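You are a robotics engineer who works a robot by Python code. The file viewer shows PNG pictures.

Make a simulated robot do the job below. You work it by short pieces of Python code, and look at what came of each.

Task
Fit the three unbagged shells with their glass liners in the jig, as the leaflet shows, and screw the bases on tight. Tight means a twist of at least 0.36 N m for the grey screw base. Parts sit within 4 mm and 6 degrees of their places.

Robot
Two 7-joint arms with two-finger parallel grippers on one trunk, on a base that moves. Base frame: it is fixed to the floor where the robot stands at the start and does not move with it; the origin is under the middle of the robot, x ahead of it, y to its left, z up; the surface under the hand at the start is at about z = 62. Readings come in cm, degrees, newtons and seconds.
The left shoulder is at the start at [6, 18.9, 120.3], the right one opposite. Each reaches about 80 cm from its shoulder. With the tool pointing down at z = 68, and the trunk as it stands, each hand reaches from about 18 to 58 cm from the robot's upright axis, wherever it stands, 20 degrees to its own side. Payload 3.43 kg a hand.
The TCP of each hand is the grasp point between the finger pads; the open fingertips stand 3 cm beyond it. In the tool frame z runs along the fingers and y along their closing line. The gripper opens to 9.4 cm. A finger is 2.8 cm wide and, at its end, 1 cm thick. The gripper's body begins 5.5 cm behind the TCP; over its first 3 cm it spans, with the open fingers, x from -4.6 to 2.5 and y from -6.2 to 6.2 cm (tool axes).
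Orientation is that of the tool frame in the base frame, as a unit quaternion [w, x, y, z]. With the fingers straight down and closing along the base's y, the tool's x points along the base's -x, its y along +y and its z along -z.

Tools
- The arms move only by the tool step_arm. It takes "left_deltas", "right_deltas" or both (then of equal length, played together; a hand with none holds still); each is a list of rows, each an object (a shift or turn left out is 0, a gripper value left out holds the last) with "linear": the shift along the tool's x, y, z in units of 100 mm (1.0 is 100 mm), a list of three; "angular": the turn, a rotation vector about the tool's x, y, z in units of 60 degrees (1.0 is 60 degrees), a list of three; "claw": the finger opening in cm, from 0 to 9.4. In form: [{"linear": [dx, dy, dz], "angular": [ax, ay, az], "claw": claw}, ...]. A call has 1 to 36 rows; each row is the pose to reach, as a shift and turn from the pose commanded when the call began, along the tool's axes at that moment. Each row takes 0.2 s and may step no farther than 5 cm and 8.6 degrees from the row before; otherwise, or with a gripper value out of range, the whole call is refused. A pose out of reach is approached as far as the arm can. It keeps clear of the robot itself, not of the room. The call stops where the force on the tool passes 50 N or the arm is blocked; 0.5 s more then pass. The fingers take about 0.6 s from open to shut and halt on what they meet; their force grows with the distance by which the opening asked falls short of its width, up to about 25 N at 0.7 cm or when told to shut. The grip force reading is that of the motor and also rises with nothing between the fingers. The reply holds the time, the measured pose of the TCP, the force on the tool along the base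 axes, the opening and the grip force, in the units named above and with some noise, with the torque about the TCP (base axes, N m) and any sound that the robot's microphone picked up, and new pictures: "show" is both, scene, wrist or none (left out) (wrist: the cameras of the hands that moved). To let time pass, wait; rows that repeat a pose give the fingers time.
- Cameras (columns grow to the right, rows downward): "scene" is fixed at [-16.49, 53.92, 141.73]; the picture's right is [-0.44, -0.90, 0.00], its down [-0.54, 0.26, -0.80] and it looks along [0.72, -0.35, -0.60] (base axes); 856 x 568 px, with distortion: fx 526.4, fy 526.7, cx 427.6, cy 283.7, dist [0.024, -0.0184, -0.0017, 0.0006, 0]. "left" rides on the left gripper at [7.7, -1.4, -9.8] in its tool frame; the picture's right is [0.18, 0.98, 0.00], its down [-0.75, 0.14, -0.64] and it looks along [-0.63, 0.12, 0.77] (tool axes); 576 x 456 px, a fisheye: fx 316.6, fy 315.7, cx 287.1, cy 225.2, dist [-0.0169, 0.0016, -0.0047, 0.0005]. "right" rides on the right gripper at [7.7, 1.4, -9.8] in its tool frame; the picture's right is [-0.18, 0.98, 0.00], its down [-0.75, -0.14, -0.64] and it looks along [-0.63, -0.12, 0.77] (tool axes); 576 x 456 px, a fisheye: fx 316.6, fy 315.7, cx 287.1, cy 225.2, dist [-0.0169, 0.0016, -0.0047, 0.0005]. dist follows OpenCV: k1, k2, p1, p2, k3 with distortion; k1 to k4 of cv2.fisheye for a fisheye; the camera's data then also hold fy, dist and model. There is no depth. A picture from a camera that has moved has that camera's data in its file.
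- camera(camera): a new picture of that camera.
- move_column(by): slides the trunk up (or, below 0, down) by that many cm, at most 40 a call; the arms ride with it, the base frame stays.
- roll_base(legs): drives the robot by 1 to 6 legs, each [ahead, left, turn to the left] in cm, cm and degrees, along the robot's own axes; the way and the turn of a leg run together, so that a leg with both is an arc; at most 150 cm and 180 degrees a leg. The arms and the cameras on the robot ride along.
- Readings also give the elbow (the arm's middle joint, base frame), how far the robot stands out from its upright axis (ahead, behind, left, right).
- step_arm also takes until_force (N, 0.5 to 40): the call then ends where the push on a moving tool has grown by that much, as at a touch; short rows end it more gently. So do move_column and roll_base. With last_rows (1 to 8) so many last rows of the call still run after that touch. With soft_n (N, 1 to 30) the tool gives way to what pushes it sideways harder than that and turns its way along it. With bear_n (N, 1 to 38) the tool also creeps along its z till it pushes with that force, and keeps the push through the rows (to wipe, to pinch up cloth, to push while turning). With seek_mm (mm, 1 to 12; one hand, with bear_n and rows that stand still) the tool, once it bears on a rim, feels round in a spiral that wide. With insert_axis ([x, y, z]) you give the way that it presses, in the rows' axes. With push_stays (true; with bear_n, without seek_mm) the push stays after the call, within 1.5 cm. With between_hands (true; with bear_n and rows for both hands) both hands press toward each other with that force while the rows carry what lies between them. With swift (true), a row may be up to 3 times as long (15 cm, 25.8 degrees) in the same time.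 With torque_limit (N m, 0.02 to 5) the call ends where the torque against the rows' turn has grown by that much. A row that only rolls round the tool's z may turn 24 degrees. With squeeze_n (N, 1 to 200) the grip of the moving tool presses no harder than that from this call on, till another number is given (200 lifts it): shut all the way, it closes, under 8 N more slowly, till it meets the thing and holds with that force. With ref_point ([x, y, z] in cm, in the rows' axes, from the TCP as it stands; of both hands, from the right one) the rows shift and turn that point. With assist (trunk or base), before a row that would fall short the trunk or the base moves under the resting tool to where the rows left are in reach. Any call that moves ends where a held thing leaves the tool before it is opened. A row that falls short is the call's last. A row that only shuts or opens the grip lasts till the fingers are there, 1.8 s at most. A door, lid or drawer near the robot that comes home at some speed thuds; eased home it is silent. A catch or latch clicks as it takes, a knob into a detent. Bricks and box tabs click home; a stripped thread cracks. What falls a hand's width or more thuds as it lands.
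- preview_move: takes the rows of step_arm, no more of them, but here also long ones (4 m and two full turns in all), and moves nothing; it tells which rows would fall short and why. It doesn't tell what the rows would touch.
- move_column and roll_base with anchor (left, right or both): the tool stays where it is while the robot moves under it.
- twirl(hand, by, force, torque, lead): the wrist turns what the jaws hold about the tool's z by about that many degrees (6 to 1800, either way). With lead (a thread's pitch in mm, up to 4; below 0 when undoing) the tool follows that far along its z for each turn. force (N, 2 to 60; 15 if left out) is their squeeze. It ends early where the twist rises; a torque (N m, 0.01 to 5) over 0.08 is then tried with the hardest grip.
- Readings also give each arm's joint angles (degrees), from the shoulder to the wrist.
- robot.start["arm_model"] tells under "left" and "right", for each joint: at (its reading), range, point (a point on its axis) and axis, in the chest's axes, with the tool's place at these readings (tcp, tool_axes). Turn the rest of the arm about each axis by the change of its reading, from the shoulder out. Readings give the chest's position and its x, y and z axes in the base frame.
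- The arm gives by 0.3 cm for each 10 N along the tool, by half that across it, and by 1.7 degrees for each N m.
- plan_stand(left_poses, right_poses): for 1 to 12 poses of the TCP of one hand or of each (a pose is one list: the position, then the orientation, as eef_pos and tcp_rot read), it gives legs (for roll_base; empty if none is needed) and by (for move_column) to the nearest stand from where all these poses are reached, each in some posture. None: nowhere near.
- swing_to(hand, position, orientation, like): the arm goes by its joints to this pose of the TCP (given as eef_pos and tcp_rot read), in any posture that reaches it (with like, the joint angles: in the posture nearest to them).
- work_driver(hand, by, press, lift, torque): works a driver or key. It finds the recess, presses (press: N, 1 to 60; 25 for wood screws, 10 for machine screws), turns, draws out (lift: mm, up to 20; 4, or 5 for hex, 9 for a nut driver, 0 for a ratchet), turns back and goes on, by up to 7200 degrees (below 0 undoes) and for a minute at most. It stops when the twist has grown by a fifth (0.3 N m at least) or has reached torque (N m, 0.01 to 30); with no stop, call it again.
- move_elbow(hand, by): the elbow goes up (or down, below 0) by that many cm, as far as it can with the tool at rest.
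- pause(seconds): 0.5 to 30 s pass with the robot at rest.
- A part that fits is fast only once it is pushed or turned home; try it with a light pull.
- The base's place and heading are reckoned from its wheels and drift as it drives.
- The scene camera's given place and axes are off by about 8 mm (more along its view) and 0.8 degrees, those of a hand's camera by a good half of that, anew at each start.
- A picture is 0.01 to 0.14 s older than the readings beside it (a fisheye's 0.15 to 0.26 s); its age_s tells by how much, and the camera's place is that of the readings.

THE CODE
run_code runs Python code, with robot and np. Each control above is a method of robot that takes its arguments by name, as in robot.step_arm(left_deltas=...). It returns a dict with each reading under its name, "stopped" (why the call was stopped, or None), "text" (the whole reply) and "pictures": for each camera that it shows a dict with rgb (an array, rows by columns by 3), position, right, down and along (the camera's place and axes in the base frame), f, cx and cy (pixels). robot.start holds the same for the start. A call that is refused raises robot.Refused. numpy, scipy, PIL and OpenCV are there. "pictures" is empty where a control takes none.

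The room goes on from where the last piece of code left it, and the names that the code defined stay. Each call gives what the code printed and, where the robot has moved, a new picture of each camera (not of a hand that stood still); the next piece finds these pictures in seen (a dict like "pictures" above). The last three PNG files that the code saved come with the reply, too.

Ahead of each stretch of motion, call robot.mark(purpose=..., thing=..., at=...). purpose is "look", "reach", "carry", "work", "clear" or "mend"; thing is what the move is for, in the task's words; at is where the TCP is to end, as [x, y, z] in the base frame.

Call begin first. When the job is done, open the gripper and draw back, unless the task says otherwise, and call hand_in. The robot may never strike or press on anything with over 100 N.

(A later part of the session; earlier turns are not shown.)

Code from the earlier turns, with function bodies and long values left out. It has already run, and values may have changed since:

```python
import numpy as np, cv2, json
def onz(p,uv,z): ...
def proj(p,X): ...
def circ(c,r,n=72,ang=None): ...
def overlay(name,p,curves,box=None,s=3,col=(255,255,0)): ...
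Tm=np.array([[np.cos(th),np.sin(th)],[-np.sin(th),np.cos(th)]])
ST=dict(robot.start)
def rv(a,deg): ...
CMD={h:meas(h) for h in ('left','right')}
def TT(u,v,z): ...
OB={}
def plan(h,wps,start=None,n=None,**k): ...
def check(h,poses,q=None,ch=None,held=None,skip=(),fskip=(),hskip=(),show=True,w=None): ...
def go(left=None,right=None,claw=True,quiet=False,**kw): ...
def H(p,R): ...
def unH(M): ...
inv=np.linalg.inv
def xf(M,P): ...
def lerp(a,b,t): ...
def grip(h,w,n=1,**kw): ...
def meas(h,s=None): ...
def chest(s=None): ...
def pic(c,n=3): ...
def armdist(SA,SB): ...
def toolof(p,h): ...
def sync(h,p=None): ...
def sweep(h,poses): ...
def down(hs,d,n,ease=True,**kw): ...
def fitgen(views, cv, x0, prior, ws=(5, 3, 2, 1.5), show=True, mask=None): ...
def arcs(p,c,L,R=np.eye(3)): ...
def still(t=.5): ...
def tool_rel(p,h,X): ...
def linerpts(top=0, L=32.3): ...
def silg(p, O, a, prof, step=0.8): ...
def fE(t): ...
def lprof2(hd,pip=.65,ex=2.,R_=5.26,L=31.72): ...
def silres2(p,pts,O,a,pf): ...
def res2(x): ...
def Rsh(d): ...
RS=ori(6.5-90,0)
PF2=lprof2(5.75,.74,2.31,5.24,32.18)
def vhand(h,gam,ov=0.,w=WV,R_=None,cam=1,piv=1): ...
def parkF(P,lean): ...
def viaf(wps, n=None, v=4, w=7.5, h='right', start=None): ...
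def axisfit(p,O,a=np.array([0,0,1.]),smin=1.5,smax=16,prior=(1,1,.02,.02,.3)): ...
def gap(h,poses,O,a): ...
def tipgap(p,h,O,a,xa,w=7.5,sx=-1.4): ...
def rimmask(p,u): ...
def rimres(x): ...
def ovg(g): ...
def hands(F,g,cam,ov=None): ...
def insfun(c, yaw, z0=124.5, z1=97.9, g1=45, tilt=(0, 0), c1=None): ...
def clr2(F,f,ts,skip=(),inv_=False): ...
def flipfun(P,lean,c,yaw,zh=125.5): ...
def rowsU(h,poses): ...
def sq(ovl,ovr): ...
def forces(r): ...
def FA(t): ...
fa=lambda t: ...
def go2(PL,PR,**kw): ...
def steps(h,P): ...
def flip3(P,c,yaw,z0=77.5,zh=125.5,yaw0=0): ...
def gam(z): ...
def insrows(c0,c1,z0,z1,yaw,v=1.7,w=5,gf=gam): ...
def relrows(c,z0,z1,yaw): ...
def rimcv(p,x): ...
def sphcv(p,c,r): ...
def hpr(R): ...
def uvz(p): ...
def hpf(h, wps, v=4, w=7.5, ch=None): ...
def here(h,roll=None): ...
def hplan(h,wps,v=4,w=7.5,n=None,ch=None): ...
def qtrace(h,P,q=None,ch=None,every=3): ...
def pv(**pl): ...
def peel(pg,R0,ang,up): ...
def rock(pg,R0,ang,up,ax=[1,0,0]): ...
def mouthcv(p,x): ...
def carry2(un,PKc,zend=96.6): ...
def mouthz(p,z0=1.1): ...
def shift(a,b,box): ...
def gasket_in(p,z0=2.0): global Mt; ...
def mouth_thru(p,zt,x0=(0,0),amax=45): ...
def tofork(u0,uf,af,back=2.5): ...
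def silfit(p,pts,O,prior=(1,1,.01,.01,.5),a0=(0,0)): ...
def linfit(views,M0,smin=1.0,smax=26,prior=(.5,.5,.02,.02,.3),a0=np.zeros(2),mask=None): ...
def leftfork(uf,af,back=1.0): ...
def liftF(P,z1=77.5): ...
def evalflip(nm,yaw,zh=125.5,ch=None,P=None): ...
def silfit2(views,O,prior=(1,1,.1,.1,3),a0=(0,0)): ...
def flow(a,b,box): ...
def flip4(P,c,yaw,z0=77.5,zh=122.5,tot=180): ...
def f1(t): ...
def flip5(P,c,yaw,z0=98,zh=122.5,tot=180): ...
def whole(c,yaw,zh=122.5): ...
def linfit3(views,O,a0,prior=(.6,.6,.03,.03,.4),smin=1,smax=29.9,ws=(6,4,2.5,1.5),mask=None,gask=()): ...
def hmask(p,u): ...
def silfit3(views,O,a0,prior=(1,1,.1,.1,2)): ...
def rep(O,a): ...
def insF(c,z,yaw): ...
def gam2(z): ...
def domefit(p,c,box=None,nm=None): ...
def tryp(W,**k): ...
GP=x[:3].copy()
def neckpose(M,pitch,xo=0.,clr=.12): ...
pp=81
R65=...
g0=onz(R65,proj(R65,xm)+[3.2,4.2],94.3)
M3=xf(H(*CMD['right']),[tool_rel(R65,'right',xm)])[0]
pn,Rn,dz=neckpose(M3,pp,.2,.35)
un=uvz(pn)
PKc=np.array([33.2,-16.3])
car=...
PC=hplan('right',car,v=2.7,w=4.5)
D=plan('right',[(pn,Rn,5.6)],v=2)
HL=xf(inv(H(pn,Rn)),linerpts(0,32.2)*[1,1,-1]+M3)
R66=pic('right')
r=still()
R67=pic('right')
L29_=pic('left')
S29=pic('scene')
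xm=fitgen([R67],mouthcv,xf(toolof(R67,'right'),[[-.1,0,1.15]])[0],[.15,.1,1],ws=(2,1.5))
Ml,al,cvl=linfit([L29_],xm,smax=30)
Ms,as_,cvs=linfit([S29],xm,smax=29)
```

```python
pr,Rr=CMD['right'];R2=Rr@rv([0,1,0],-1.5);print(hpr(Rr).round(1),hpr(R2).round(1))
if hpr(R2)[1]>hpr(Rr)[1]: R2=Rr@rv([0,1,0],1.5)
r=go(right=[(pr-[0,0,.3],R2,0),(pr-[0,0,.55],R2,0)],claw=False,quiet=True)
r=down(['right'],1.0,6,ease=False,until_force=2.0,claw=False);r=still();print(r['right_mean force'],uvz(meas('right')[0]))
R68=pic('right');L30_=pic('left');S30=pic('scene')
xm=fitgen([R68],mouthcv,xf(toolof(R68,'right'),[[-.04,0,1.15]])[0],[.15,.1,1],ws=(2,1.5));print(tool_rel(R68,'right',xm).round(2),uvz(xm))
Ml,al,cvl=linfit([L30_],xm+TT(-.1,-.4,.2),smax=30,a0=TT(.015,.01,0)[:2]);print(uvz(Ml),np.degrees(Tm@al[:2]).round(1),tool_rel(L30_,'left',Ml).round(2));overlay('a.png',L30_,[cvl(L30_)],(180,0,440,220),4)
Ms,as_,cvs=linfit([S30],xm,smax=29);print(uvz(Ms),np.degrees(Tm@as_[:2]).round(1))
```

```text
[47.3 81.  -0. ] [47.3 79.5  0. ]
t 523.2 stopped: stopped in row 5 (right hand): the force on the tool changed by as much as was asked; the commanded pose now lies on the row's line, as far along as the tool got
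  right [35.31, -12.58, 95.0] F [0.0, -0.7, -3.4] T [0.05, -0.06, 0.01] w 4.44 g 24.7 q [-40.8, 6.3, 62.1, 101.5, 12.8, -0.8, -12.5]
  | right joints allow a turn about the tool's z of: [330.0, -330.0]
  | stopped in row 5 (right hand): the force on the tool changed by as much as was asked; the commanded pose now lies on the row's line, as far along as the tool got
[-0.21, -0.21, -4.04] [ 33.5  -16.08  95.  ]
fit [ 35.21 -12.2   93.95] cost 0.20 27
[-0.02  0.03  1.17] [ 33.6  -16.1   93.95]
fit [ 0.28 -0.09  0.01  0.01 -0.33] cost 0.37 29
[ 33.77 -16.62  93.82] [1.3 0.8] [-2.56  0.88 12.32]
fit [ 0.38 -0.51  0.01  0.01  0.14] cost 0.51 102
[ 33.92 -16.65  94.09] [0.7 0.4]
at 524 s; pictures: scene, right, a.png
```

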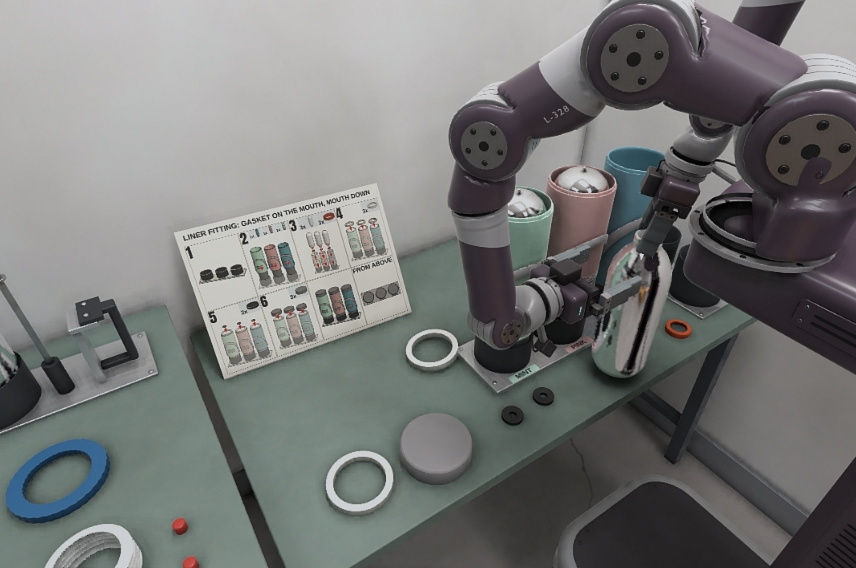

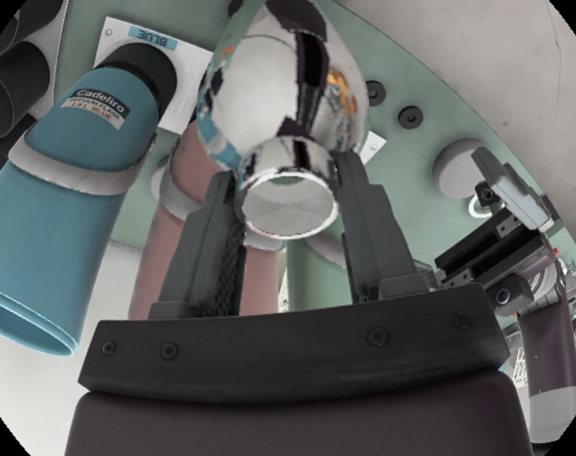

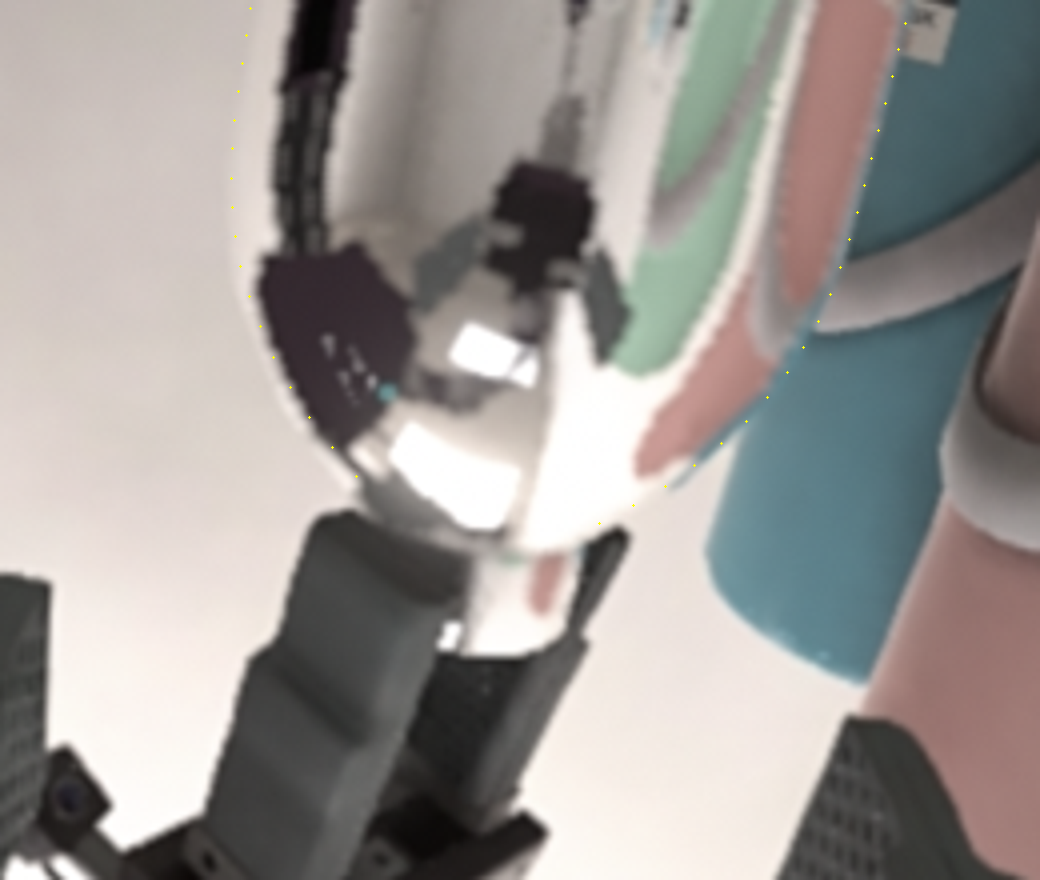

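```python
sync('left');pl0,Rl0=CMD['left'];d=tool_rel(L30_,'left',Ml);pS=pl0+Rl0@[0,d[1]-.12,d[2]-.3-1.3];pS[2]=90.05;print(uvz(pS))
PL=plan('left',[(pS-RS[:,2]*5,RS,9.4),(pS,RS,9.4)],v=2.6)
pr,Rr=CMD['right'];PRr=[(pr-[0,0,.16*min(1,(i+1)/3)],Rr,0) for i in range(len(PL)+1)]
robot.mark(purpose='reach',thing='glass liner 3',at=[float(a) for a in pS])
r=go(left=PL+[(pS,RS,0)],right=PRr,claw=('left',));r=still();forces(r)
if 8.2<r['left_width']<9.0:
    pr,Rr=CMD['right'];robot.mark(purpose='clear',thing='glass liner 3',at=[float(a) for a in pr+[0,0,4]])
    r=go(right=[(pr+[0,0,.2],Rr,5.4),(pr+[0,0,.5],Rr,5.6)]);r=still();forces(r);R69=pic('right')
    xm=fitgen([R69],mouthcv,xf(toolof(R69,'right'),[[0,0,1.5]])[0],[.5,.5,.1]);print(uvz(xm),tool_rel(R69,'right',xm).round(2));overlay('a.png',R69,[circ(xm,2.2,36)],(200,110,380,270),5)
```

```text
[ 33.54 -14.88  90.05]
t 526.4 stopped: None
  left [35.15, -11.4, 90.18] F [-1.7, 0.7, 8.0] T [-0.13, 0.02, 0.1] w 8.69 g 24.2 q [8.7, 70.7, 48.7, 76.7, -98.2, -87.8, -16.0]
  right [35.27, -12.65, 94.86] F [2.7, -1.4, 2.9] T [-0.29, -0.35, -0.09] w 4.44 g 24.6 q [-40.7, 7.7, 60.3, 102.7, 13.2, -1.7, -12.8]
  | left joints allow a turn about the tool's z of: [170.0, -190.0]
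  | right joints allow a turn about the tool's z of: [330.0, -330.0]
left F uvz [-1.5 -0.3  7.6] T [-0.15  0.01  0.05] w 8.69 g 23.4 dev [-0.05  0.02  0.13]
right F uvz [1.4 0.1 3.4] T [ 0.07  0.11 -0.08] w 4.44 g 24.9 dev [-0.05 -0.07  0.02]
t 527.7 stopped: None
  right [35.08, -12.92, 95.19] F [-0.4, -0.3, 0.3] T [0.02, 0.02, -0.01] w 5.55 g 0.1 q [-40.6, 3.3, 65.2, 99.8, 12.3, 0.9, -12.5]
  | right joints allow a turn about the tool's z of: [330.0, -330.0]
left F uvz [-0.1  0.5  8.1] T [-0.09  0.07 -0.01] w 8.63 g 22.7 dev [-0.    0.04  0.14]
right F uvz [ 0.1 -0.1  0.2] T [-0.01  0.01  0.03] w 5.55 g 0.1 dev [-0.25 -0.31 -0.15]
fit [ 35.39 -12.18  93.91] cost 0.23 28
[ 33.78 -16.11  93.91] [-0.14 -0.15  1.51]
at 528 s; pictures: scene, right, left, a.png
```

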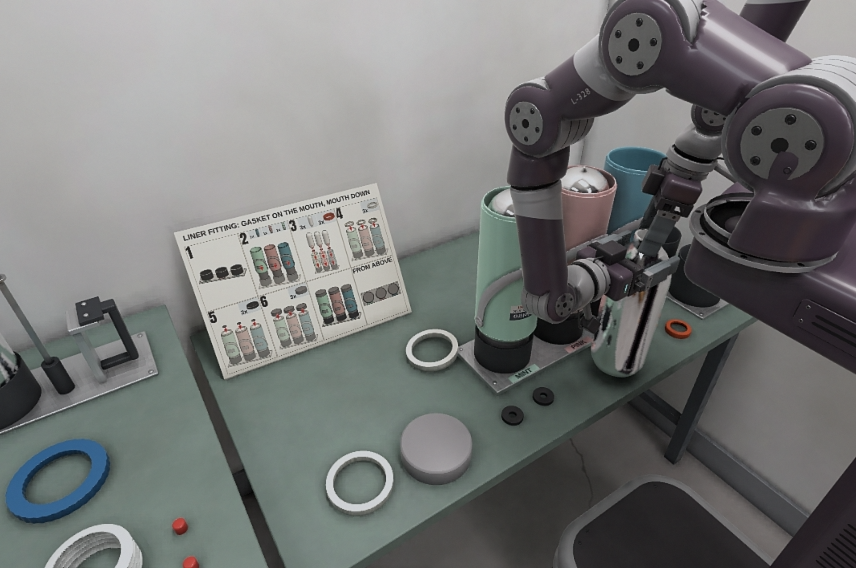

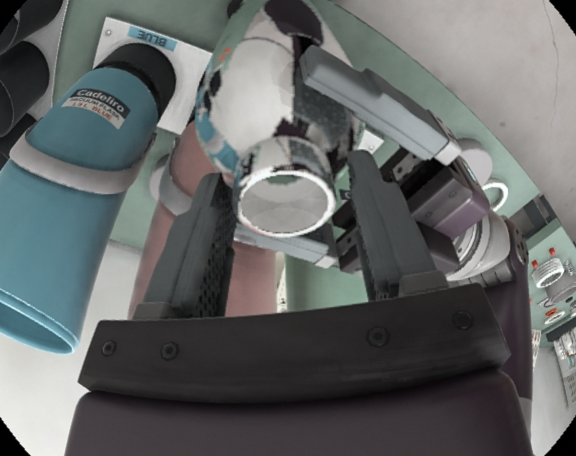

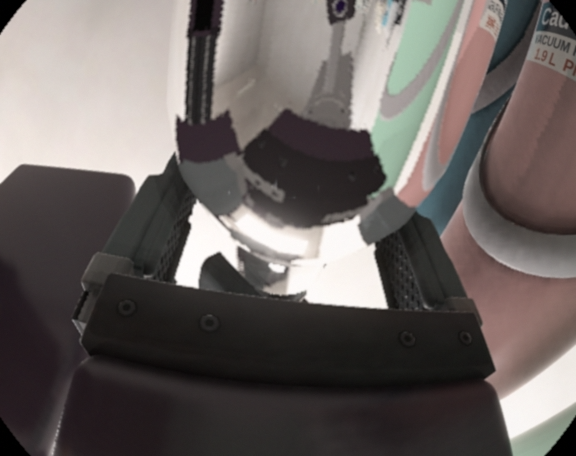

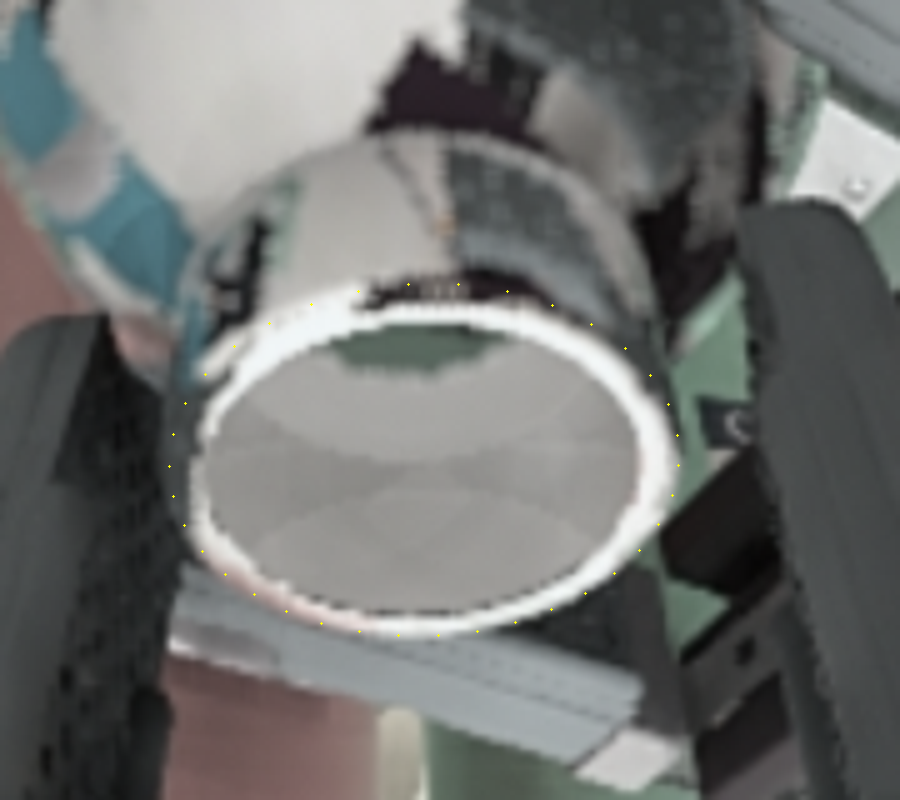

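```python
MO=xm.copy();UM=uvz(MO);OB.pop('lin3',None);OB['linP']=[(MO[0],MO[1],5.3,62,87),(MO[0],MO[1],4.4,86,90.5),(MO[0],MO[1],2.3,89,94.0)]
u0=uvz(CMD['right'][0]);GU=uvz(GP)[:2]
PR=hplan('right',[(u0,1,0,79.5,0,5.6),((u0[0],u0[1]-.3,98.2),1,0,84,0,6),((33.6,-23,99.5),1,0,90,0,6.4),((33.8,-33,90),1,0,90,0,6.5),((*GU,74),1,0,90,0,6.5),((*GU,65.6),1,0,90,0,6.5)],v=4.2,w=7);check('right',PR)
t=robot.preview_move(right_deltas=rowsU('right',PR))['text'];print(t[:200],steps('right',PR))
if t.startswith('every'):
    robot.mark(purpose='reach',thing='orange gasket of glass liner 3',at=[float(a) for a in PR[-1][0]-[0,0,.5]])
    r=go(right=PR);R70=pic('right');g,tl=gasket_in(R70,2.7);print(g,tl)
    if np.hypot(*g[:2])<.6 and abs(g[2]-2.7)<.5:
        pr,Rr=CMD['right'];pq=pr+Rr@[g[0]-.08,g[1],0];pq[2]=65.02
        r=go(right=[(lerp(pr,pq,.6),Rr,6.2),(pq,Rr,6.0),(pq,Rr,6.0),(pq,Rr,0)]);R71=pic('right');print(gasket_in(R71));forces(still())
```

```text
right n 15 ikerr 0.02 qend [  4.  83.  41.  72.  -0. -15.   0.] qmin [-40.  13.  30.  72.  -0. -17.  -9.] qmax [  4.  83.  48. 125.   9.   9.   0.] 
    [(('fing', 'table'), (-0.0, 14)), (('fing', 'linP'), (0.4, 0)), (('arm', 'blueJ'), (2.6, 14)), (('body', 'rack1'), (3.1, 14)), (('body', 'blueJ'), (3.5, 9))]
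every row is in reach (np.float64(6.5), np.float64(3.9))
t 531.8 stopped: None
  right [37.6, -33.73, 65.46] F [0.1, 0.5, 0.0] T [0.02, 0.01, -0.02] w 6.46 g 0.0 q [4.2, 69.4, 80.0, 31.0, -2.0, -0.3, 1.4]
  | right joints allow a turn about the tool's z of: [330.0, -330.0]
[-0.19  0.32  2.58] [1.  0.2]
t 532.9 stopped: stopped in row 3 (right hand): the force on the tool passed its limit at 61 N (the readings are from after the stop); the commanded pose is now the measured one
  right [37.98, -33.41, 65.05] F [-0.6, 1.1, 1.1] T [0.01, -0.04, 0.01] w 5.96 g 0.2 q [3.4, 70.4, 82.4, 25.5, 0.0, 2.0, 0.2]
  | right joints allow a turn about the tool's z of: [330.0, -330.0]
  | stops so far: 1, the hardest at 61 N
  | stopped in row 3 (right hand): the force on the tool passed its limit at 61 N (the readings are from after the stop); the commanded pose is now the measured one
(array([-0.1 , -0.03,  2.14]), array([1.1, 0.2]))
left F uvz [ 0.  -0.3  7.7] T [-0.18  0.06  0.01] w 8.24 g 23.2 dev [0.02 0.   0.51]
right F uvz [-0.1  0.3  0.2] T [-0.01  0.01 -0.01] w 5.96 g 0.1 dev [-0.01 -0.01  0.01]
at 533 s; hardest force stop 61 N; pictures: scene, right, left
```

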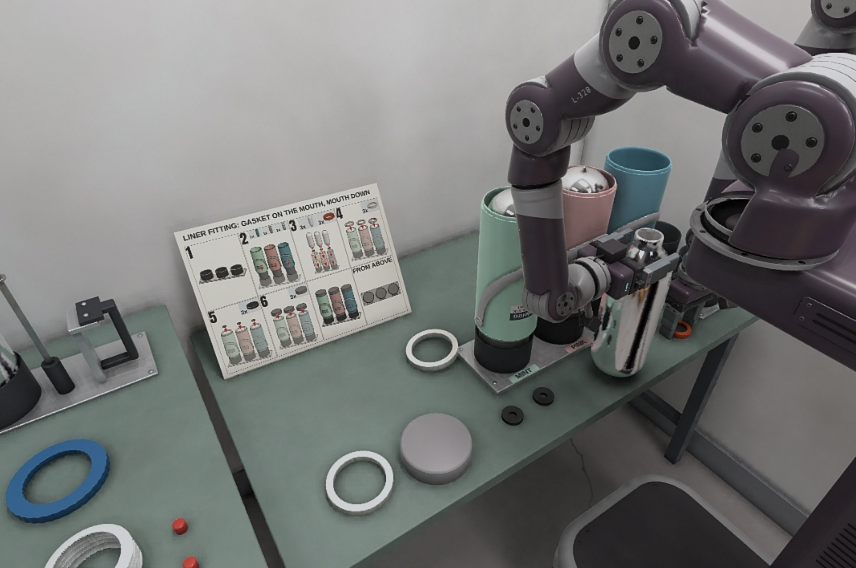

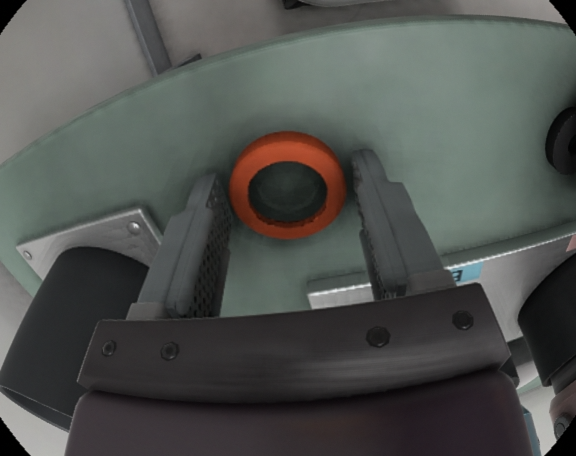

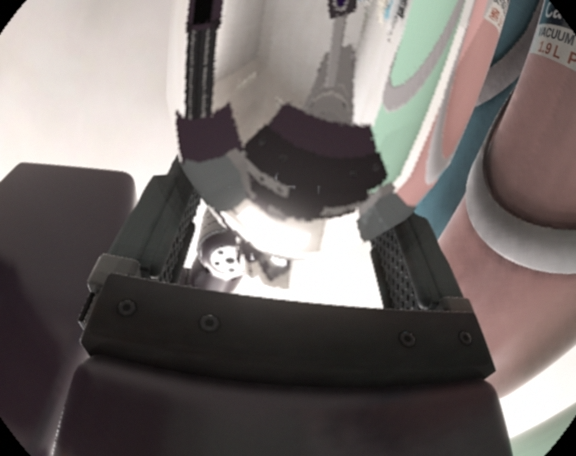

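```python
r=grip('right',0);R71=pic('right');g,tl=gasket_in(R71);print(g,tl)
u0=uvz(CMD['right'][0])
PR=hplan('right',[(u0,1,0,90,0,0),((u0[0],u0[1],74),1,0,90,0,0),((33.8,-33,90),1,0,90,0,0),((33.6,-23,99.7),1,0,90,0,0),((UM[0],UM[1],98.4),1,0,90,0,0)],v=4,w=7)
t=robot.preview_move(right_deltas=rowsU('right',PR))['text'];print(t[:200],steps('right',PR))
if t.startswith('every') and abs(r['right_width']-5)<.1:
    robot.mark(purpose='carry',thing='orange gasket of glass liner 3',at=[float(a) for a in TT(UM[0],UM[1],96.2)])
    r=go(right=PR);forces(still());R72=pic('right');zt=meas('right')[0][2]-93.75;d=tool_rel(R72,'right',MO);m,cvm=mouth_thru(R72,zt,d[:2]);print(zt,d.round(2),m)
    overlay('a.png',R72,[cvm],(200,80,380,260),6)
```

```text
t 535.0 stopped: None
  right [37.91, -33.23, 65.0] F [-0.7, -1.5, 1.5] T [-0.01, -0.04, -0.02] w 5.06 g 24.7 q [3.1, 70.5, 82.2, 25.5, -0.2, 2.2, 0.6]
  | right joints allow a turn about the tool's z of: [330.0, -330.0]
  | stops so far: 1, the hardest at 61 N
[-0.11 -0.04  2.18] [0.6 0.2]
every row is in reach (np.float64(6.9), np.float64(3.9))
t 538.2 stopped: None
  right [35.3, -12.24, 98.32] F [-0.2, -0.3, 0.0] T [0.0, 0.01, -0.01] w 5.06 g 24.7 q [-41.1, 9.5, 67.2, 85.9, -0.3, 17.3, 1.0]
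  | right joints allow a turn about the tool's z of: [170.0, -170.0]
  | stops so far: 1, the hardest at 61 N
left F uvz [ 0.  -0.3 13.4] T [-0.26 -0.04  0.  ] w 8.11 g 20.3 dev [0.09 0.19 0.56]
right F uvz [ 0.4 -0.2 -0. ] T [ 0.02 -0.02 -0.02] w 5.06 g 24.5 dev [-0.21  0.4  -0.09]
4.559999999999974 [ 0.14 -0.27  4.64] [ 0.26 -0.43]
at 539 s; pictures: scene, right, left, a.png
```

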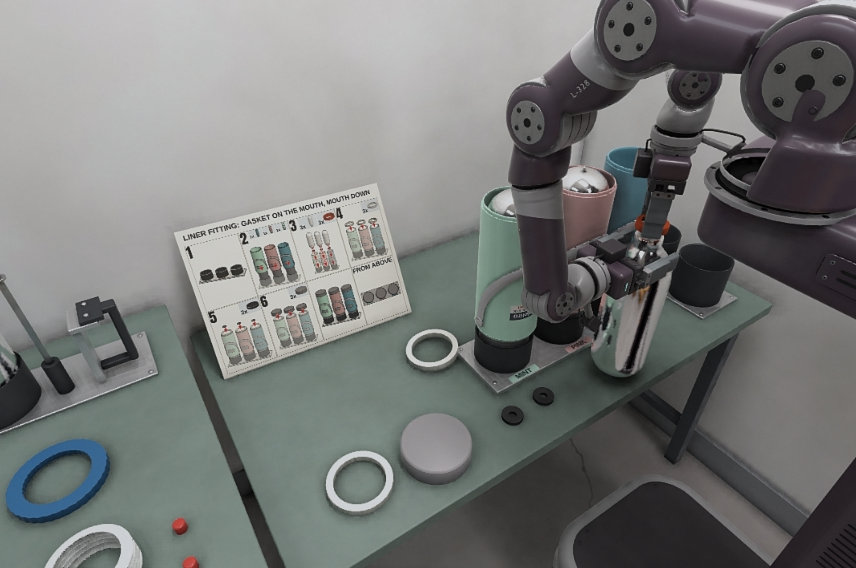

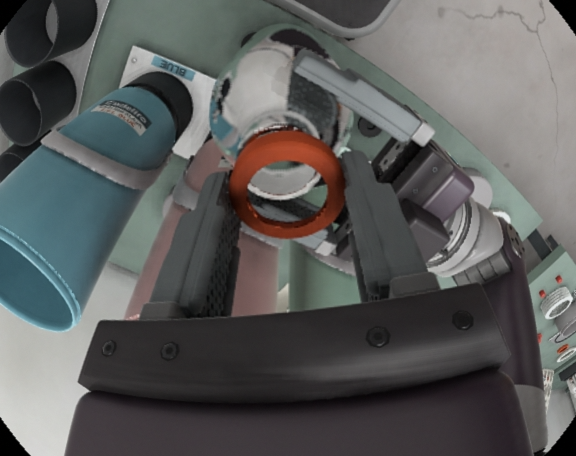

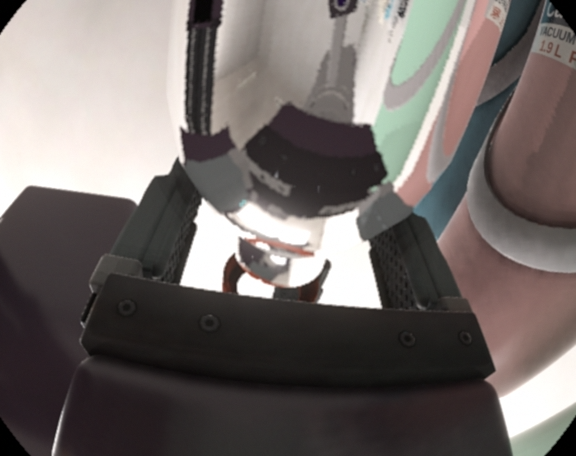

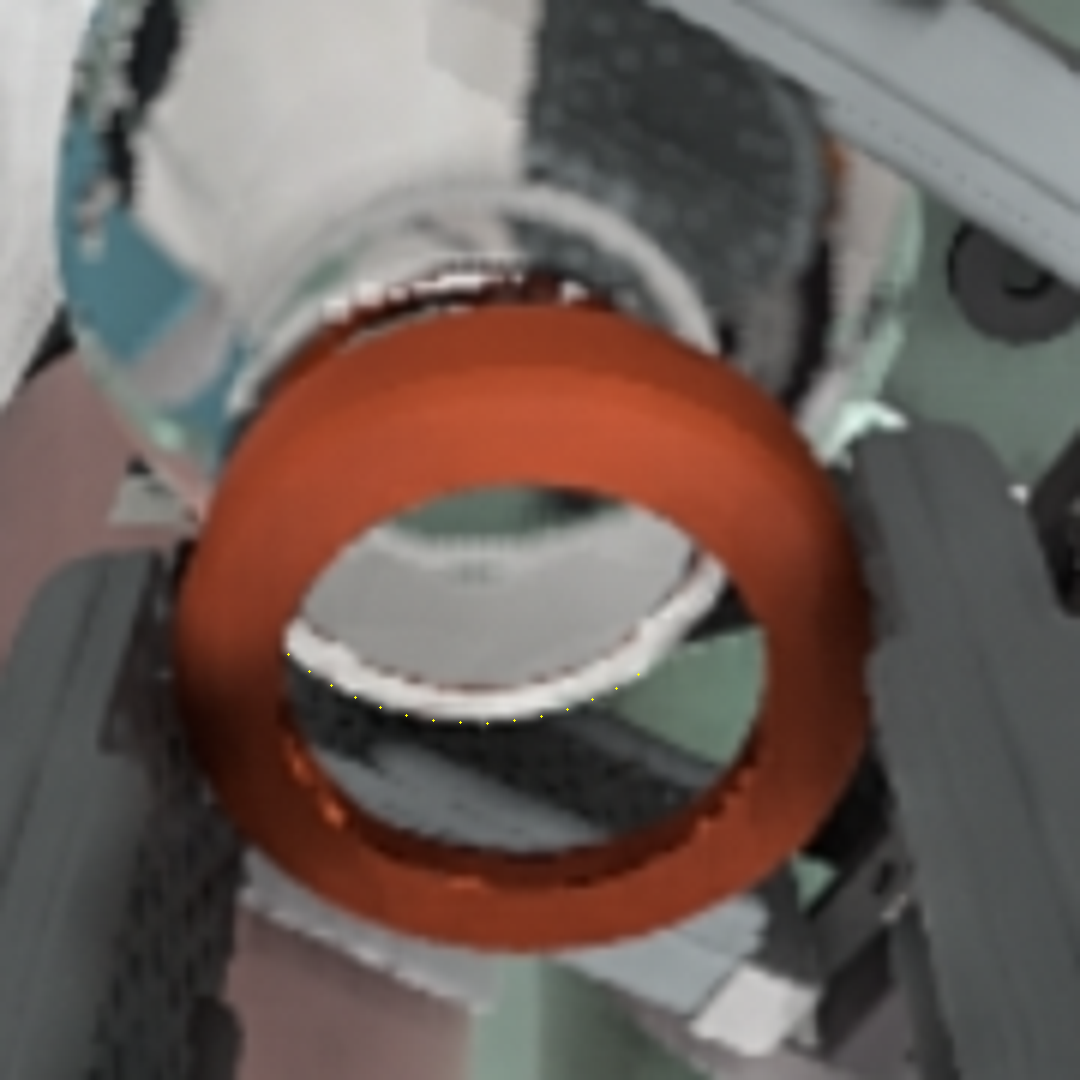

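```python
pr,Rr=CMD['right'];pm=pr+Rr@[m[0]+.02,m[1]+.03,zt-3.0-.4]
r=go(right=plan('right',[(pm,Rr,0)],v=1));still();R73=pic('right');zt=meas('right')[0][2]-93.75
for x0 in (-.2,0.1,.35): m,cvm=mouth_thru(R73,zt,(x0,0),amax=35);print(zt,m)
overlay('a.png',R73,[arcs(R73,xf(toolof(R73,'right'),[[-.02,-.03,zt]])[0],[(2.2,0,'f',50)])[0]],(200,80,380,260),6)
```

```text
t 539.8 stopped: None
  right [35.41, -13.0, 97.3] F [0.3, -0.7, 0.3] T [0.03, 0.0, -0.02] w 5.06 g 24.6 q [-40.0, 11.0, 68.2, 85.2, -0.2, 15.6, -0.1]
  | right joints allow a turn about the tool's z of: [170.0, -170.0]
  | stops so far: 1, the hardest at 61 N
3.559999999999974 [-0.21  0.1 ]
3.559999999999974 [-0.01 -0.16]
3.559999999999974 [0.25 0.15]
at 540 s; pictures: scene, right, a.png
```

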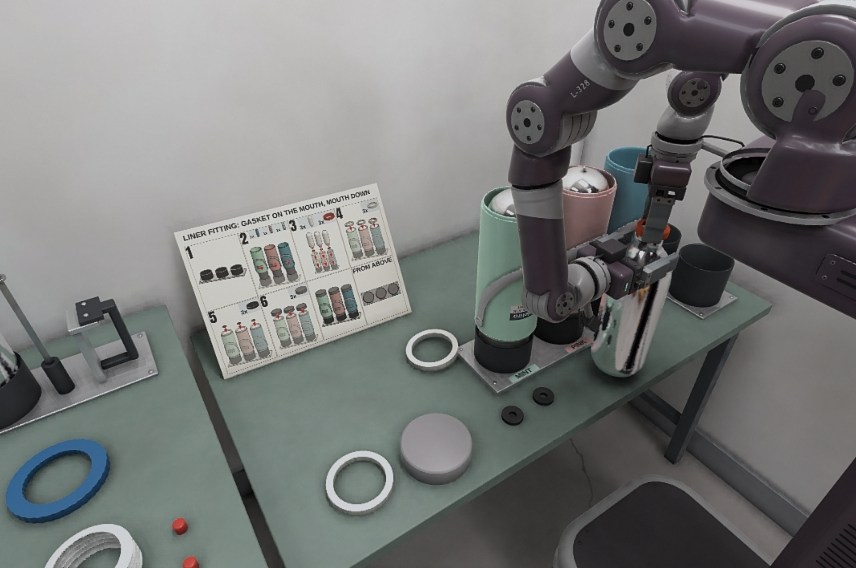

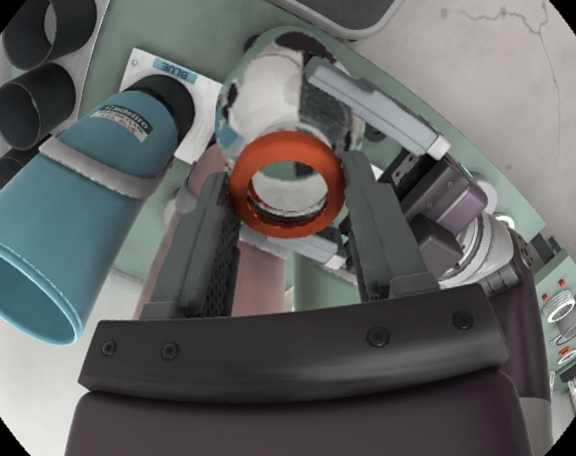

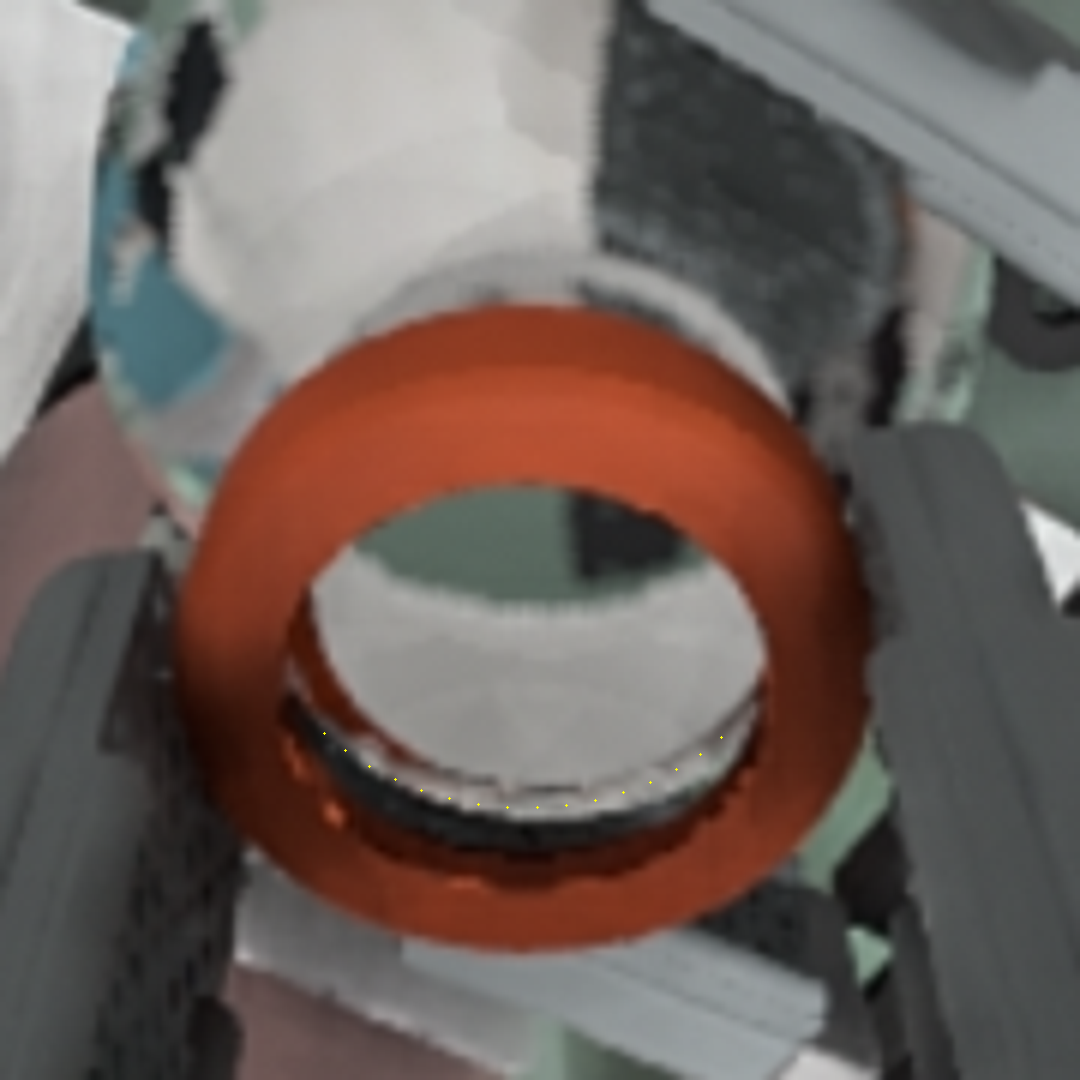

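```python
pr,Rr=CMD['right'];pm=pr+Rr@[-.12,.11,.3]
robot.mark(purpose='work',thing='orange gasket of glass liner 3',at=[float(a) for a in TT(UM[0],UM[1],96.1)])
r=go(right=[(pm,Rr,0)],quiet=True);r=go(right=[(pm,Rr,0)]*8,bear_n=8,claw=False);forces(still());R74=pic('right');print(gasket_in(R74),meas('right')[0])
overlay('a.png',R74,[],(200,80,380,260),5)
```

```text
t 542.6 stopped: None
  right [35.67, -12.68, 96.01] F [-1.4, 2.1, 7.7] T [-0.06, 0.08, 0.01] w 5.06 g 24.4 q [-40.1, 13.7, 68.6, 83.2, -0.2, 14.4, 0.0]
  | right joints allow a turn about the tool's z of: [170.0, -170.0]
  | heard: snap
  | stops so far: 1, the hardest at 61 N
left F uvz [ 1.2 -2.3 13.5] T [-0.18 -0.06  0.  ] w 8.11 g 20.4 dev [-0.07 -0.03  0.71]
right F uvz [-0.7  1.6  7.6] T [-0.02  0.04  0.02] w 5.06 g 25.0 dev [0.   0.01 0.  ]
(array([ 0.09, -0.  ,  1.9 ]), array([3.4, 0.1])) [ 35.4979316  -12.23502211  96.01      ]
at 543 s; pictures: scene, right, a.png
```

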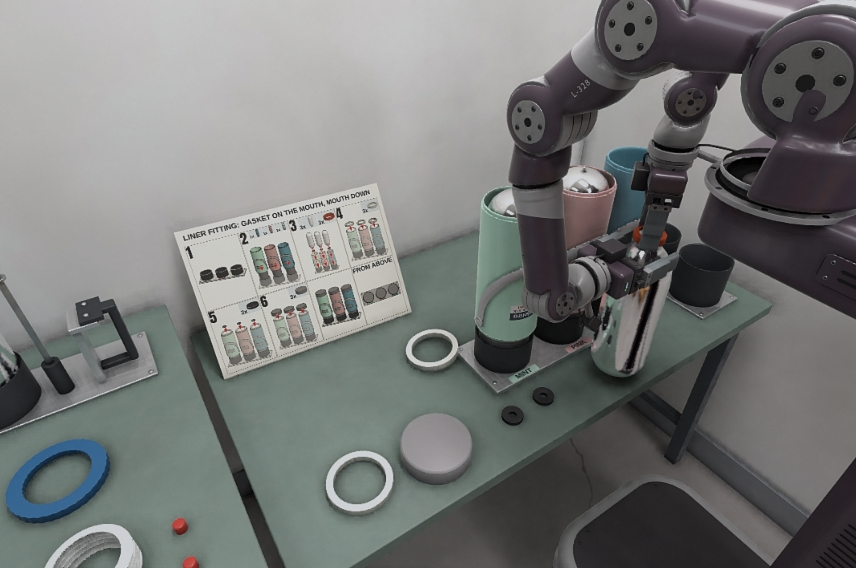

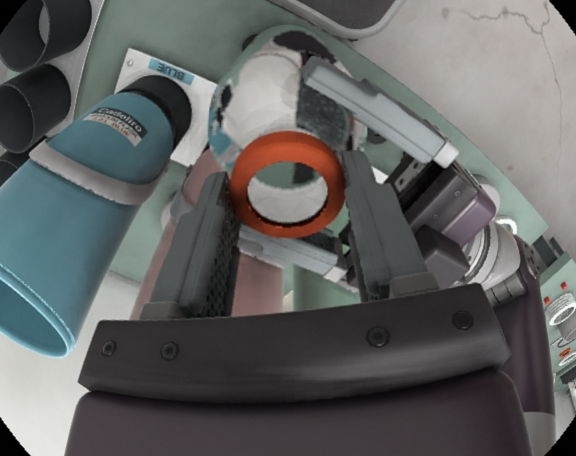

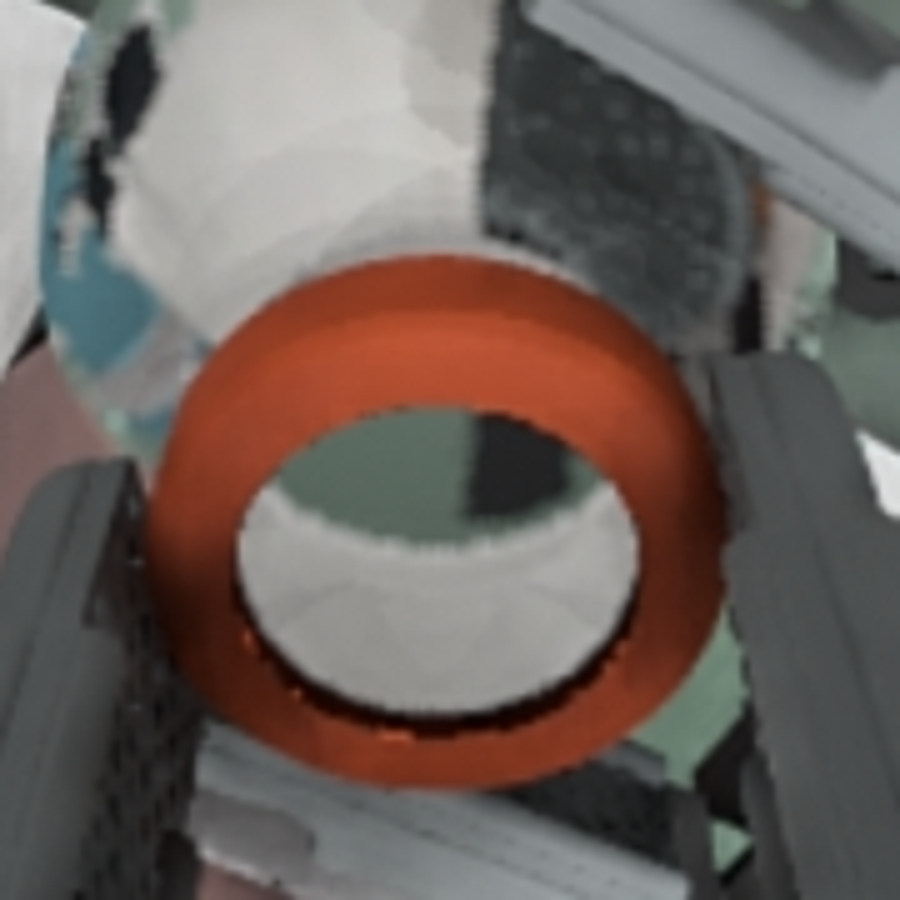

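```python
SC=12.6;CPk=np.array([33.18,-16.08]);FR=parkF(CPk,3.5)@vhand('right',3.5,0,cam=-1);uf=uvz(FR[:3,3]);af=hpr(FR[:3,:3]);print(uf,af.round(1))
u0=uvz(CMD['right'][0])
W=[((u0[0],u0[1],u0[2]+.2),1,0,90,0,6.2),((u0[0],u0[1]-.3,99),1,0,90,0,6.6),((33.6,-24,98.5),1,0,87,0,7),((34,-31,91),1,0,74,0,7.5),((33.6,-30.5,83),0,64,48,0,7.5),((33.3,-28,77.5),0,90,16,0,7.5),((uf[0],uf[1]-2.2,uf[2]+.4),0,af[0],af[1],0,7.5)]
PR=hplan('right',W,v=4,w=7.5);check('right',PR,ch=(chest()[0]*[1,1,0]+[0,0,122],chest()[1]));print(steps('right',PR),armdist(sweep('left',[(*CMD['left'],8.1)]*len(PR)),sweep('right',PR)))
t=robot.preview_move(right_deltas=rowsU('right',PR+[(*unH(FR),7.5)]))['text'];print(t[:300],chest()[0])
```

```text
[ 33.18 -23.6   74.35] [96.5  0.   0. ]
right n 24 ikerr 0.01 qend [  25.  109.   41.   27. -115.  -91.    3.] qmin [ -40.  -11.   41.   27. -116.  -91.  -20.] qmax [ 31. 109.  95. 106.   1.  24.   3.] 
    [(('arm', 'rack1'), (0.5, 23)), (('fing', 'linP'), (0.9, 0)), (('body', 'table'), (1.9, 23)), (('body', 'blueJ'), (2.4, 23)), (('fing', 'blueJ'), (2.5, 14))]
(np.float64(7.2), np.float64(3.9)) 2.941337274506311
right hand would fall short: row 23, 24, 25 (row 23: the arm would meet the robot's body; short by 1.1 cm and 5.0 degrees; the last pose is in reach with the trunk moved by -5.0 cm; with assist the robot looks for a place from which the rows are in reach) [  6.6768592  -16.04147532 127.48      ]
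at 543 s; pictures: scene
```

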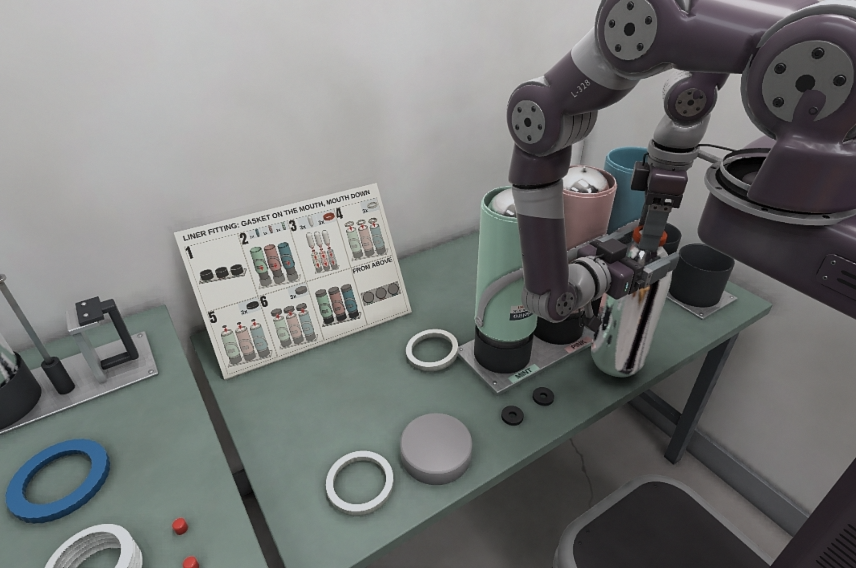

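```python
SC=15.3;FR=parkF(CPk,3.5)@vhand('right',3.5,0,cam=-1);uf=uvz(FR[:3,3]);af=hpr(FR[:3,:3]);print(uf,af.round(1))
W=[((u0[0],u0[1],u0[2]+.2),1,0,90,0,6.2),((u0[0],u0[1]-.3,99),1,0,90,0,6.6),((33.6,-24,98.5),1,0,87,0,7),((34,-31,91.5),1,0,74,0,7.5),((33.6,-30.5,84),0,64,48,0,7.5),((33.3,-28,79.5),0,90,16,0,7.5),((uf[0],uf[1]-2.2,uf[2]+.3),0,af[0],af[1],0,7.5)]
PR=hplan('right',W,v=4,w=7.5);check('right',PR,ch=(chest()[0]*[1,1,0]+[0,0,122.6],chest()[1]));print(steps('right',PR),armdist(sweep('left',[(*CMD['left'],8.1)]*len(PR)),sweep('right',PR)))
t=robot.preview_move(right_deltas=rowsU('right',PR+[(*unH(FR),7.5)]))['text'];print(t[:300],chest()[0],ST['trunk travel'] if 'trunk travel' in ST else '')
```

```text
[ 33.18 -23.77  77.04] [96.5  0.   0. ]
right n 24 ikerr 0.02 qend [  26.  101.   46.   31. -116.  -90.    1.] qmin [ -40.  -10.   46.   31. -116.  -90.  -19.] qmax [ 31. 101.  95. 105.   1.  23.   1.] 
    [(('fing', 'linP'), (0.9, 0)), (('body', 'blueJ'), (2.4, 23)), (('fing', 'blueJ'), (2.5, 14)), (('arm', 'rack1'), (2.6, 23)), (('body', 'table'), (4.4, 23))]
(np.float64(7.2), np.float64(3.9)) 2.9412923460516627
right hand would fall short: row 24, 25 (row 24: the arm would meet the robot's body; short by 0.4 cm and 2.0 degrees; the last pose is in reach with the trunk moved by -5.0 cm; with assist the robot looks for a place from which the rows are in reach) [  6.6768592  -16.04147532 127.48      ]
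at 543 s; pictures: scene
```

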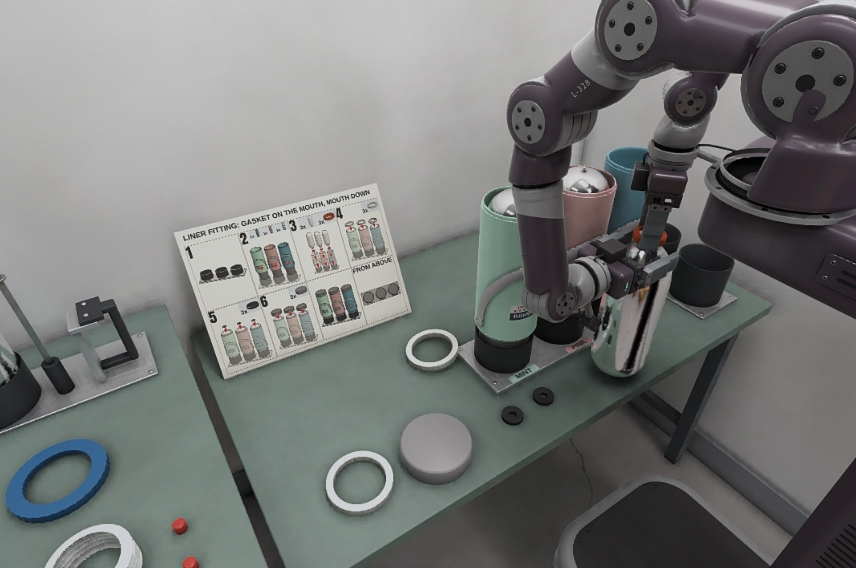

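```python
pr,Rr=CMD['right'];robot.mark(purpose='reach',thing='glass liner 3',at=[float(a) for a in FR[:3,3]])
r=go(right=[(pr,Rr,6.0)]+PR);forces(still());R75=pic('right');S31=pic('scene');print(chest()[0],hpr(meas('right')[1]).round(1))
O=TT(*CPk,61.7);az=np.array([0,0,1.]);overlay('a.png',R75,[silg(R75,O,az,PF2,.5)[0]],(120,0,460,340),3)
```

```text
t 549.7 stopped: None
  right [35.66, -23.07, 77.41] F [0.5, -0.1, 0.2] T [0.03, -0.04, -0.01] w 7.46 g 0.1 q [27.4, 97.6, 54.4, 26.0, -116.4, -88.1, 2.2]
  | right hand out of reach, approached as far as the arm can: row 25 (row 25: the arm would meet the robot's body; short by 0.5 cm and 3.0 degrees)
  | right joints allow a turn about the tool's z of: [0.0, -120.0]
  | stops so far: 1, the hardest at 61 N
left F uvz [ 0.2  0.5 15.6] T [-0.18 -0.02  0.03] w 8.1 g 20.0 dev [-0.05 -0.03  0.72]
right F uvz [ 0.4 -0.4 -0.4] T [ 0.03 -0.   -0.01] w 7.46 g 0.0 dev [-0.31 -0.55  0.06]
[  6.7588299  -16.16013788 123.17      ] [95.3  2.7  0.4]
at 550 s; pictures: scene, right, a.png
```

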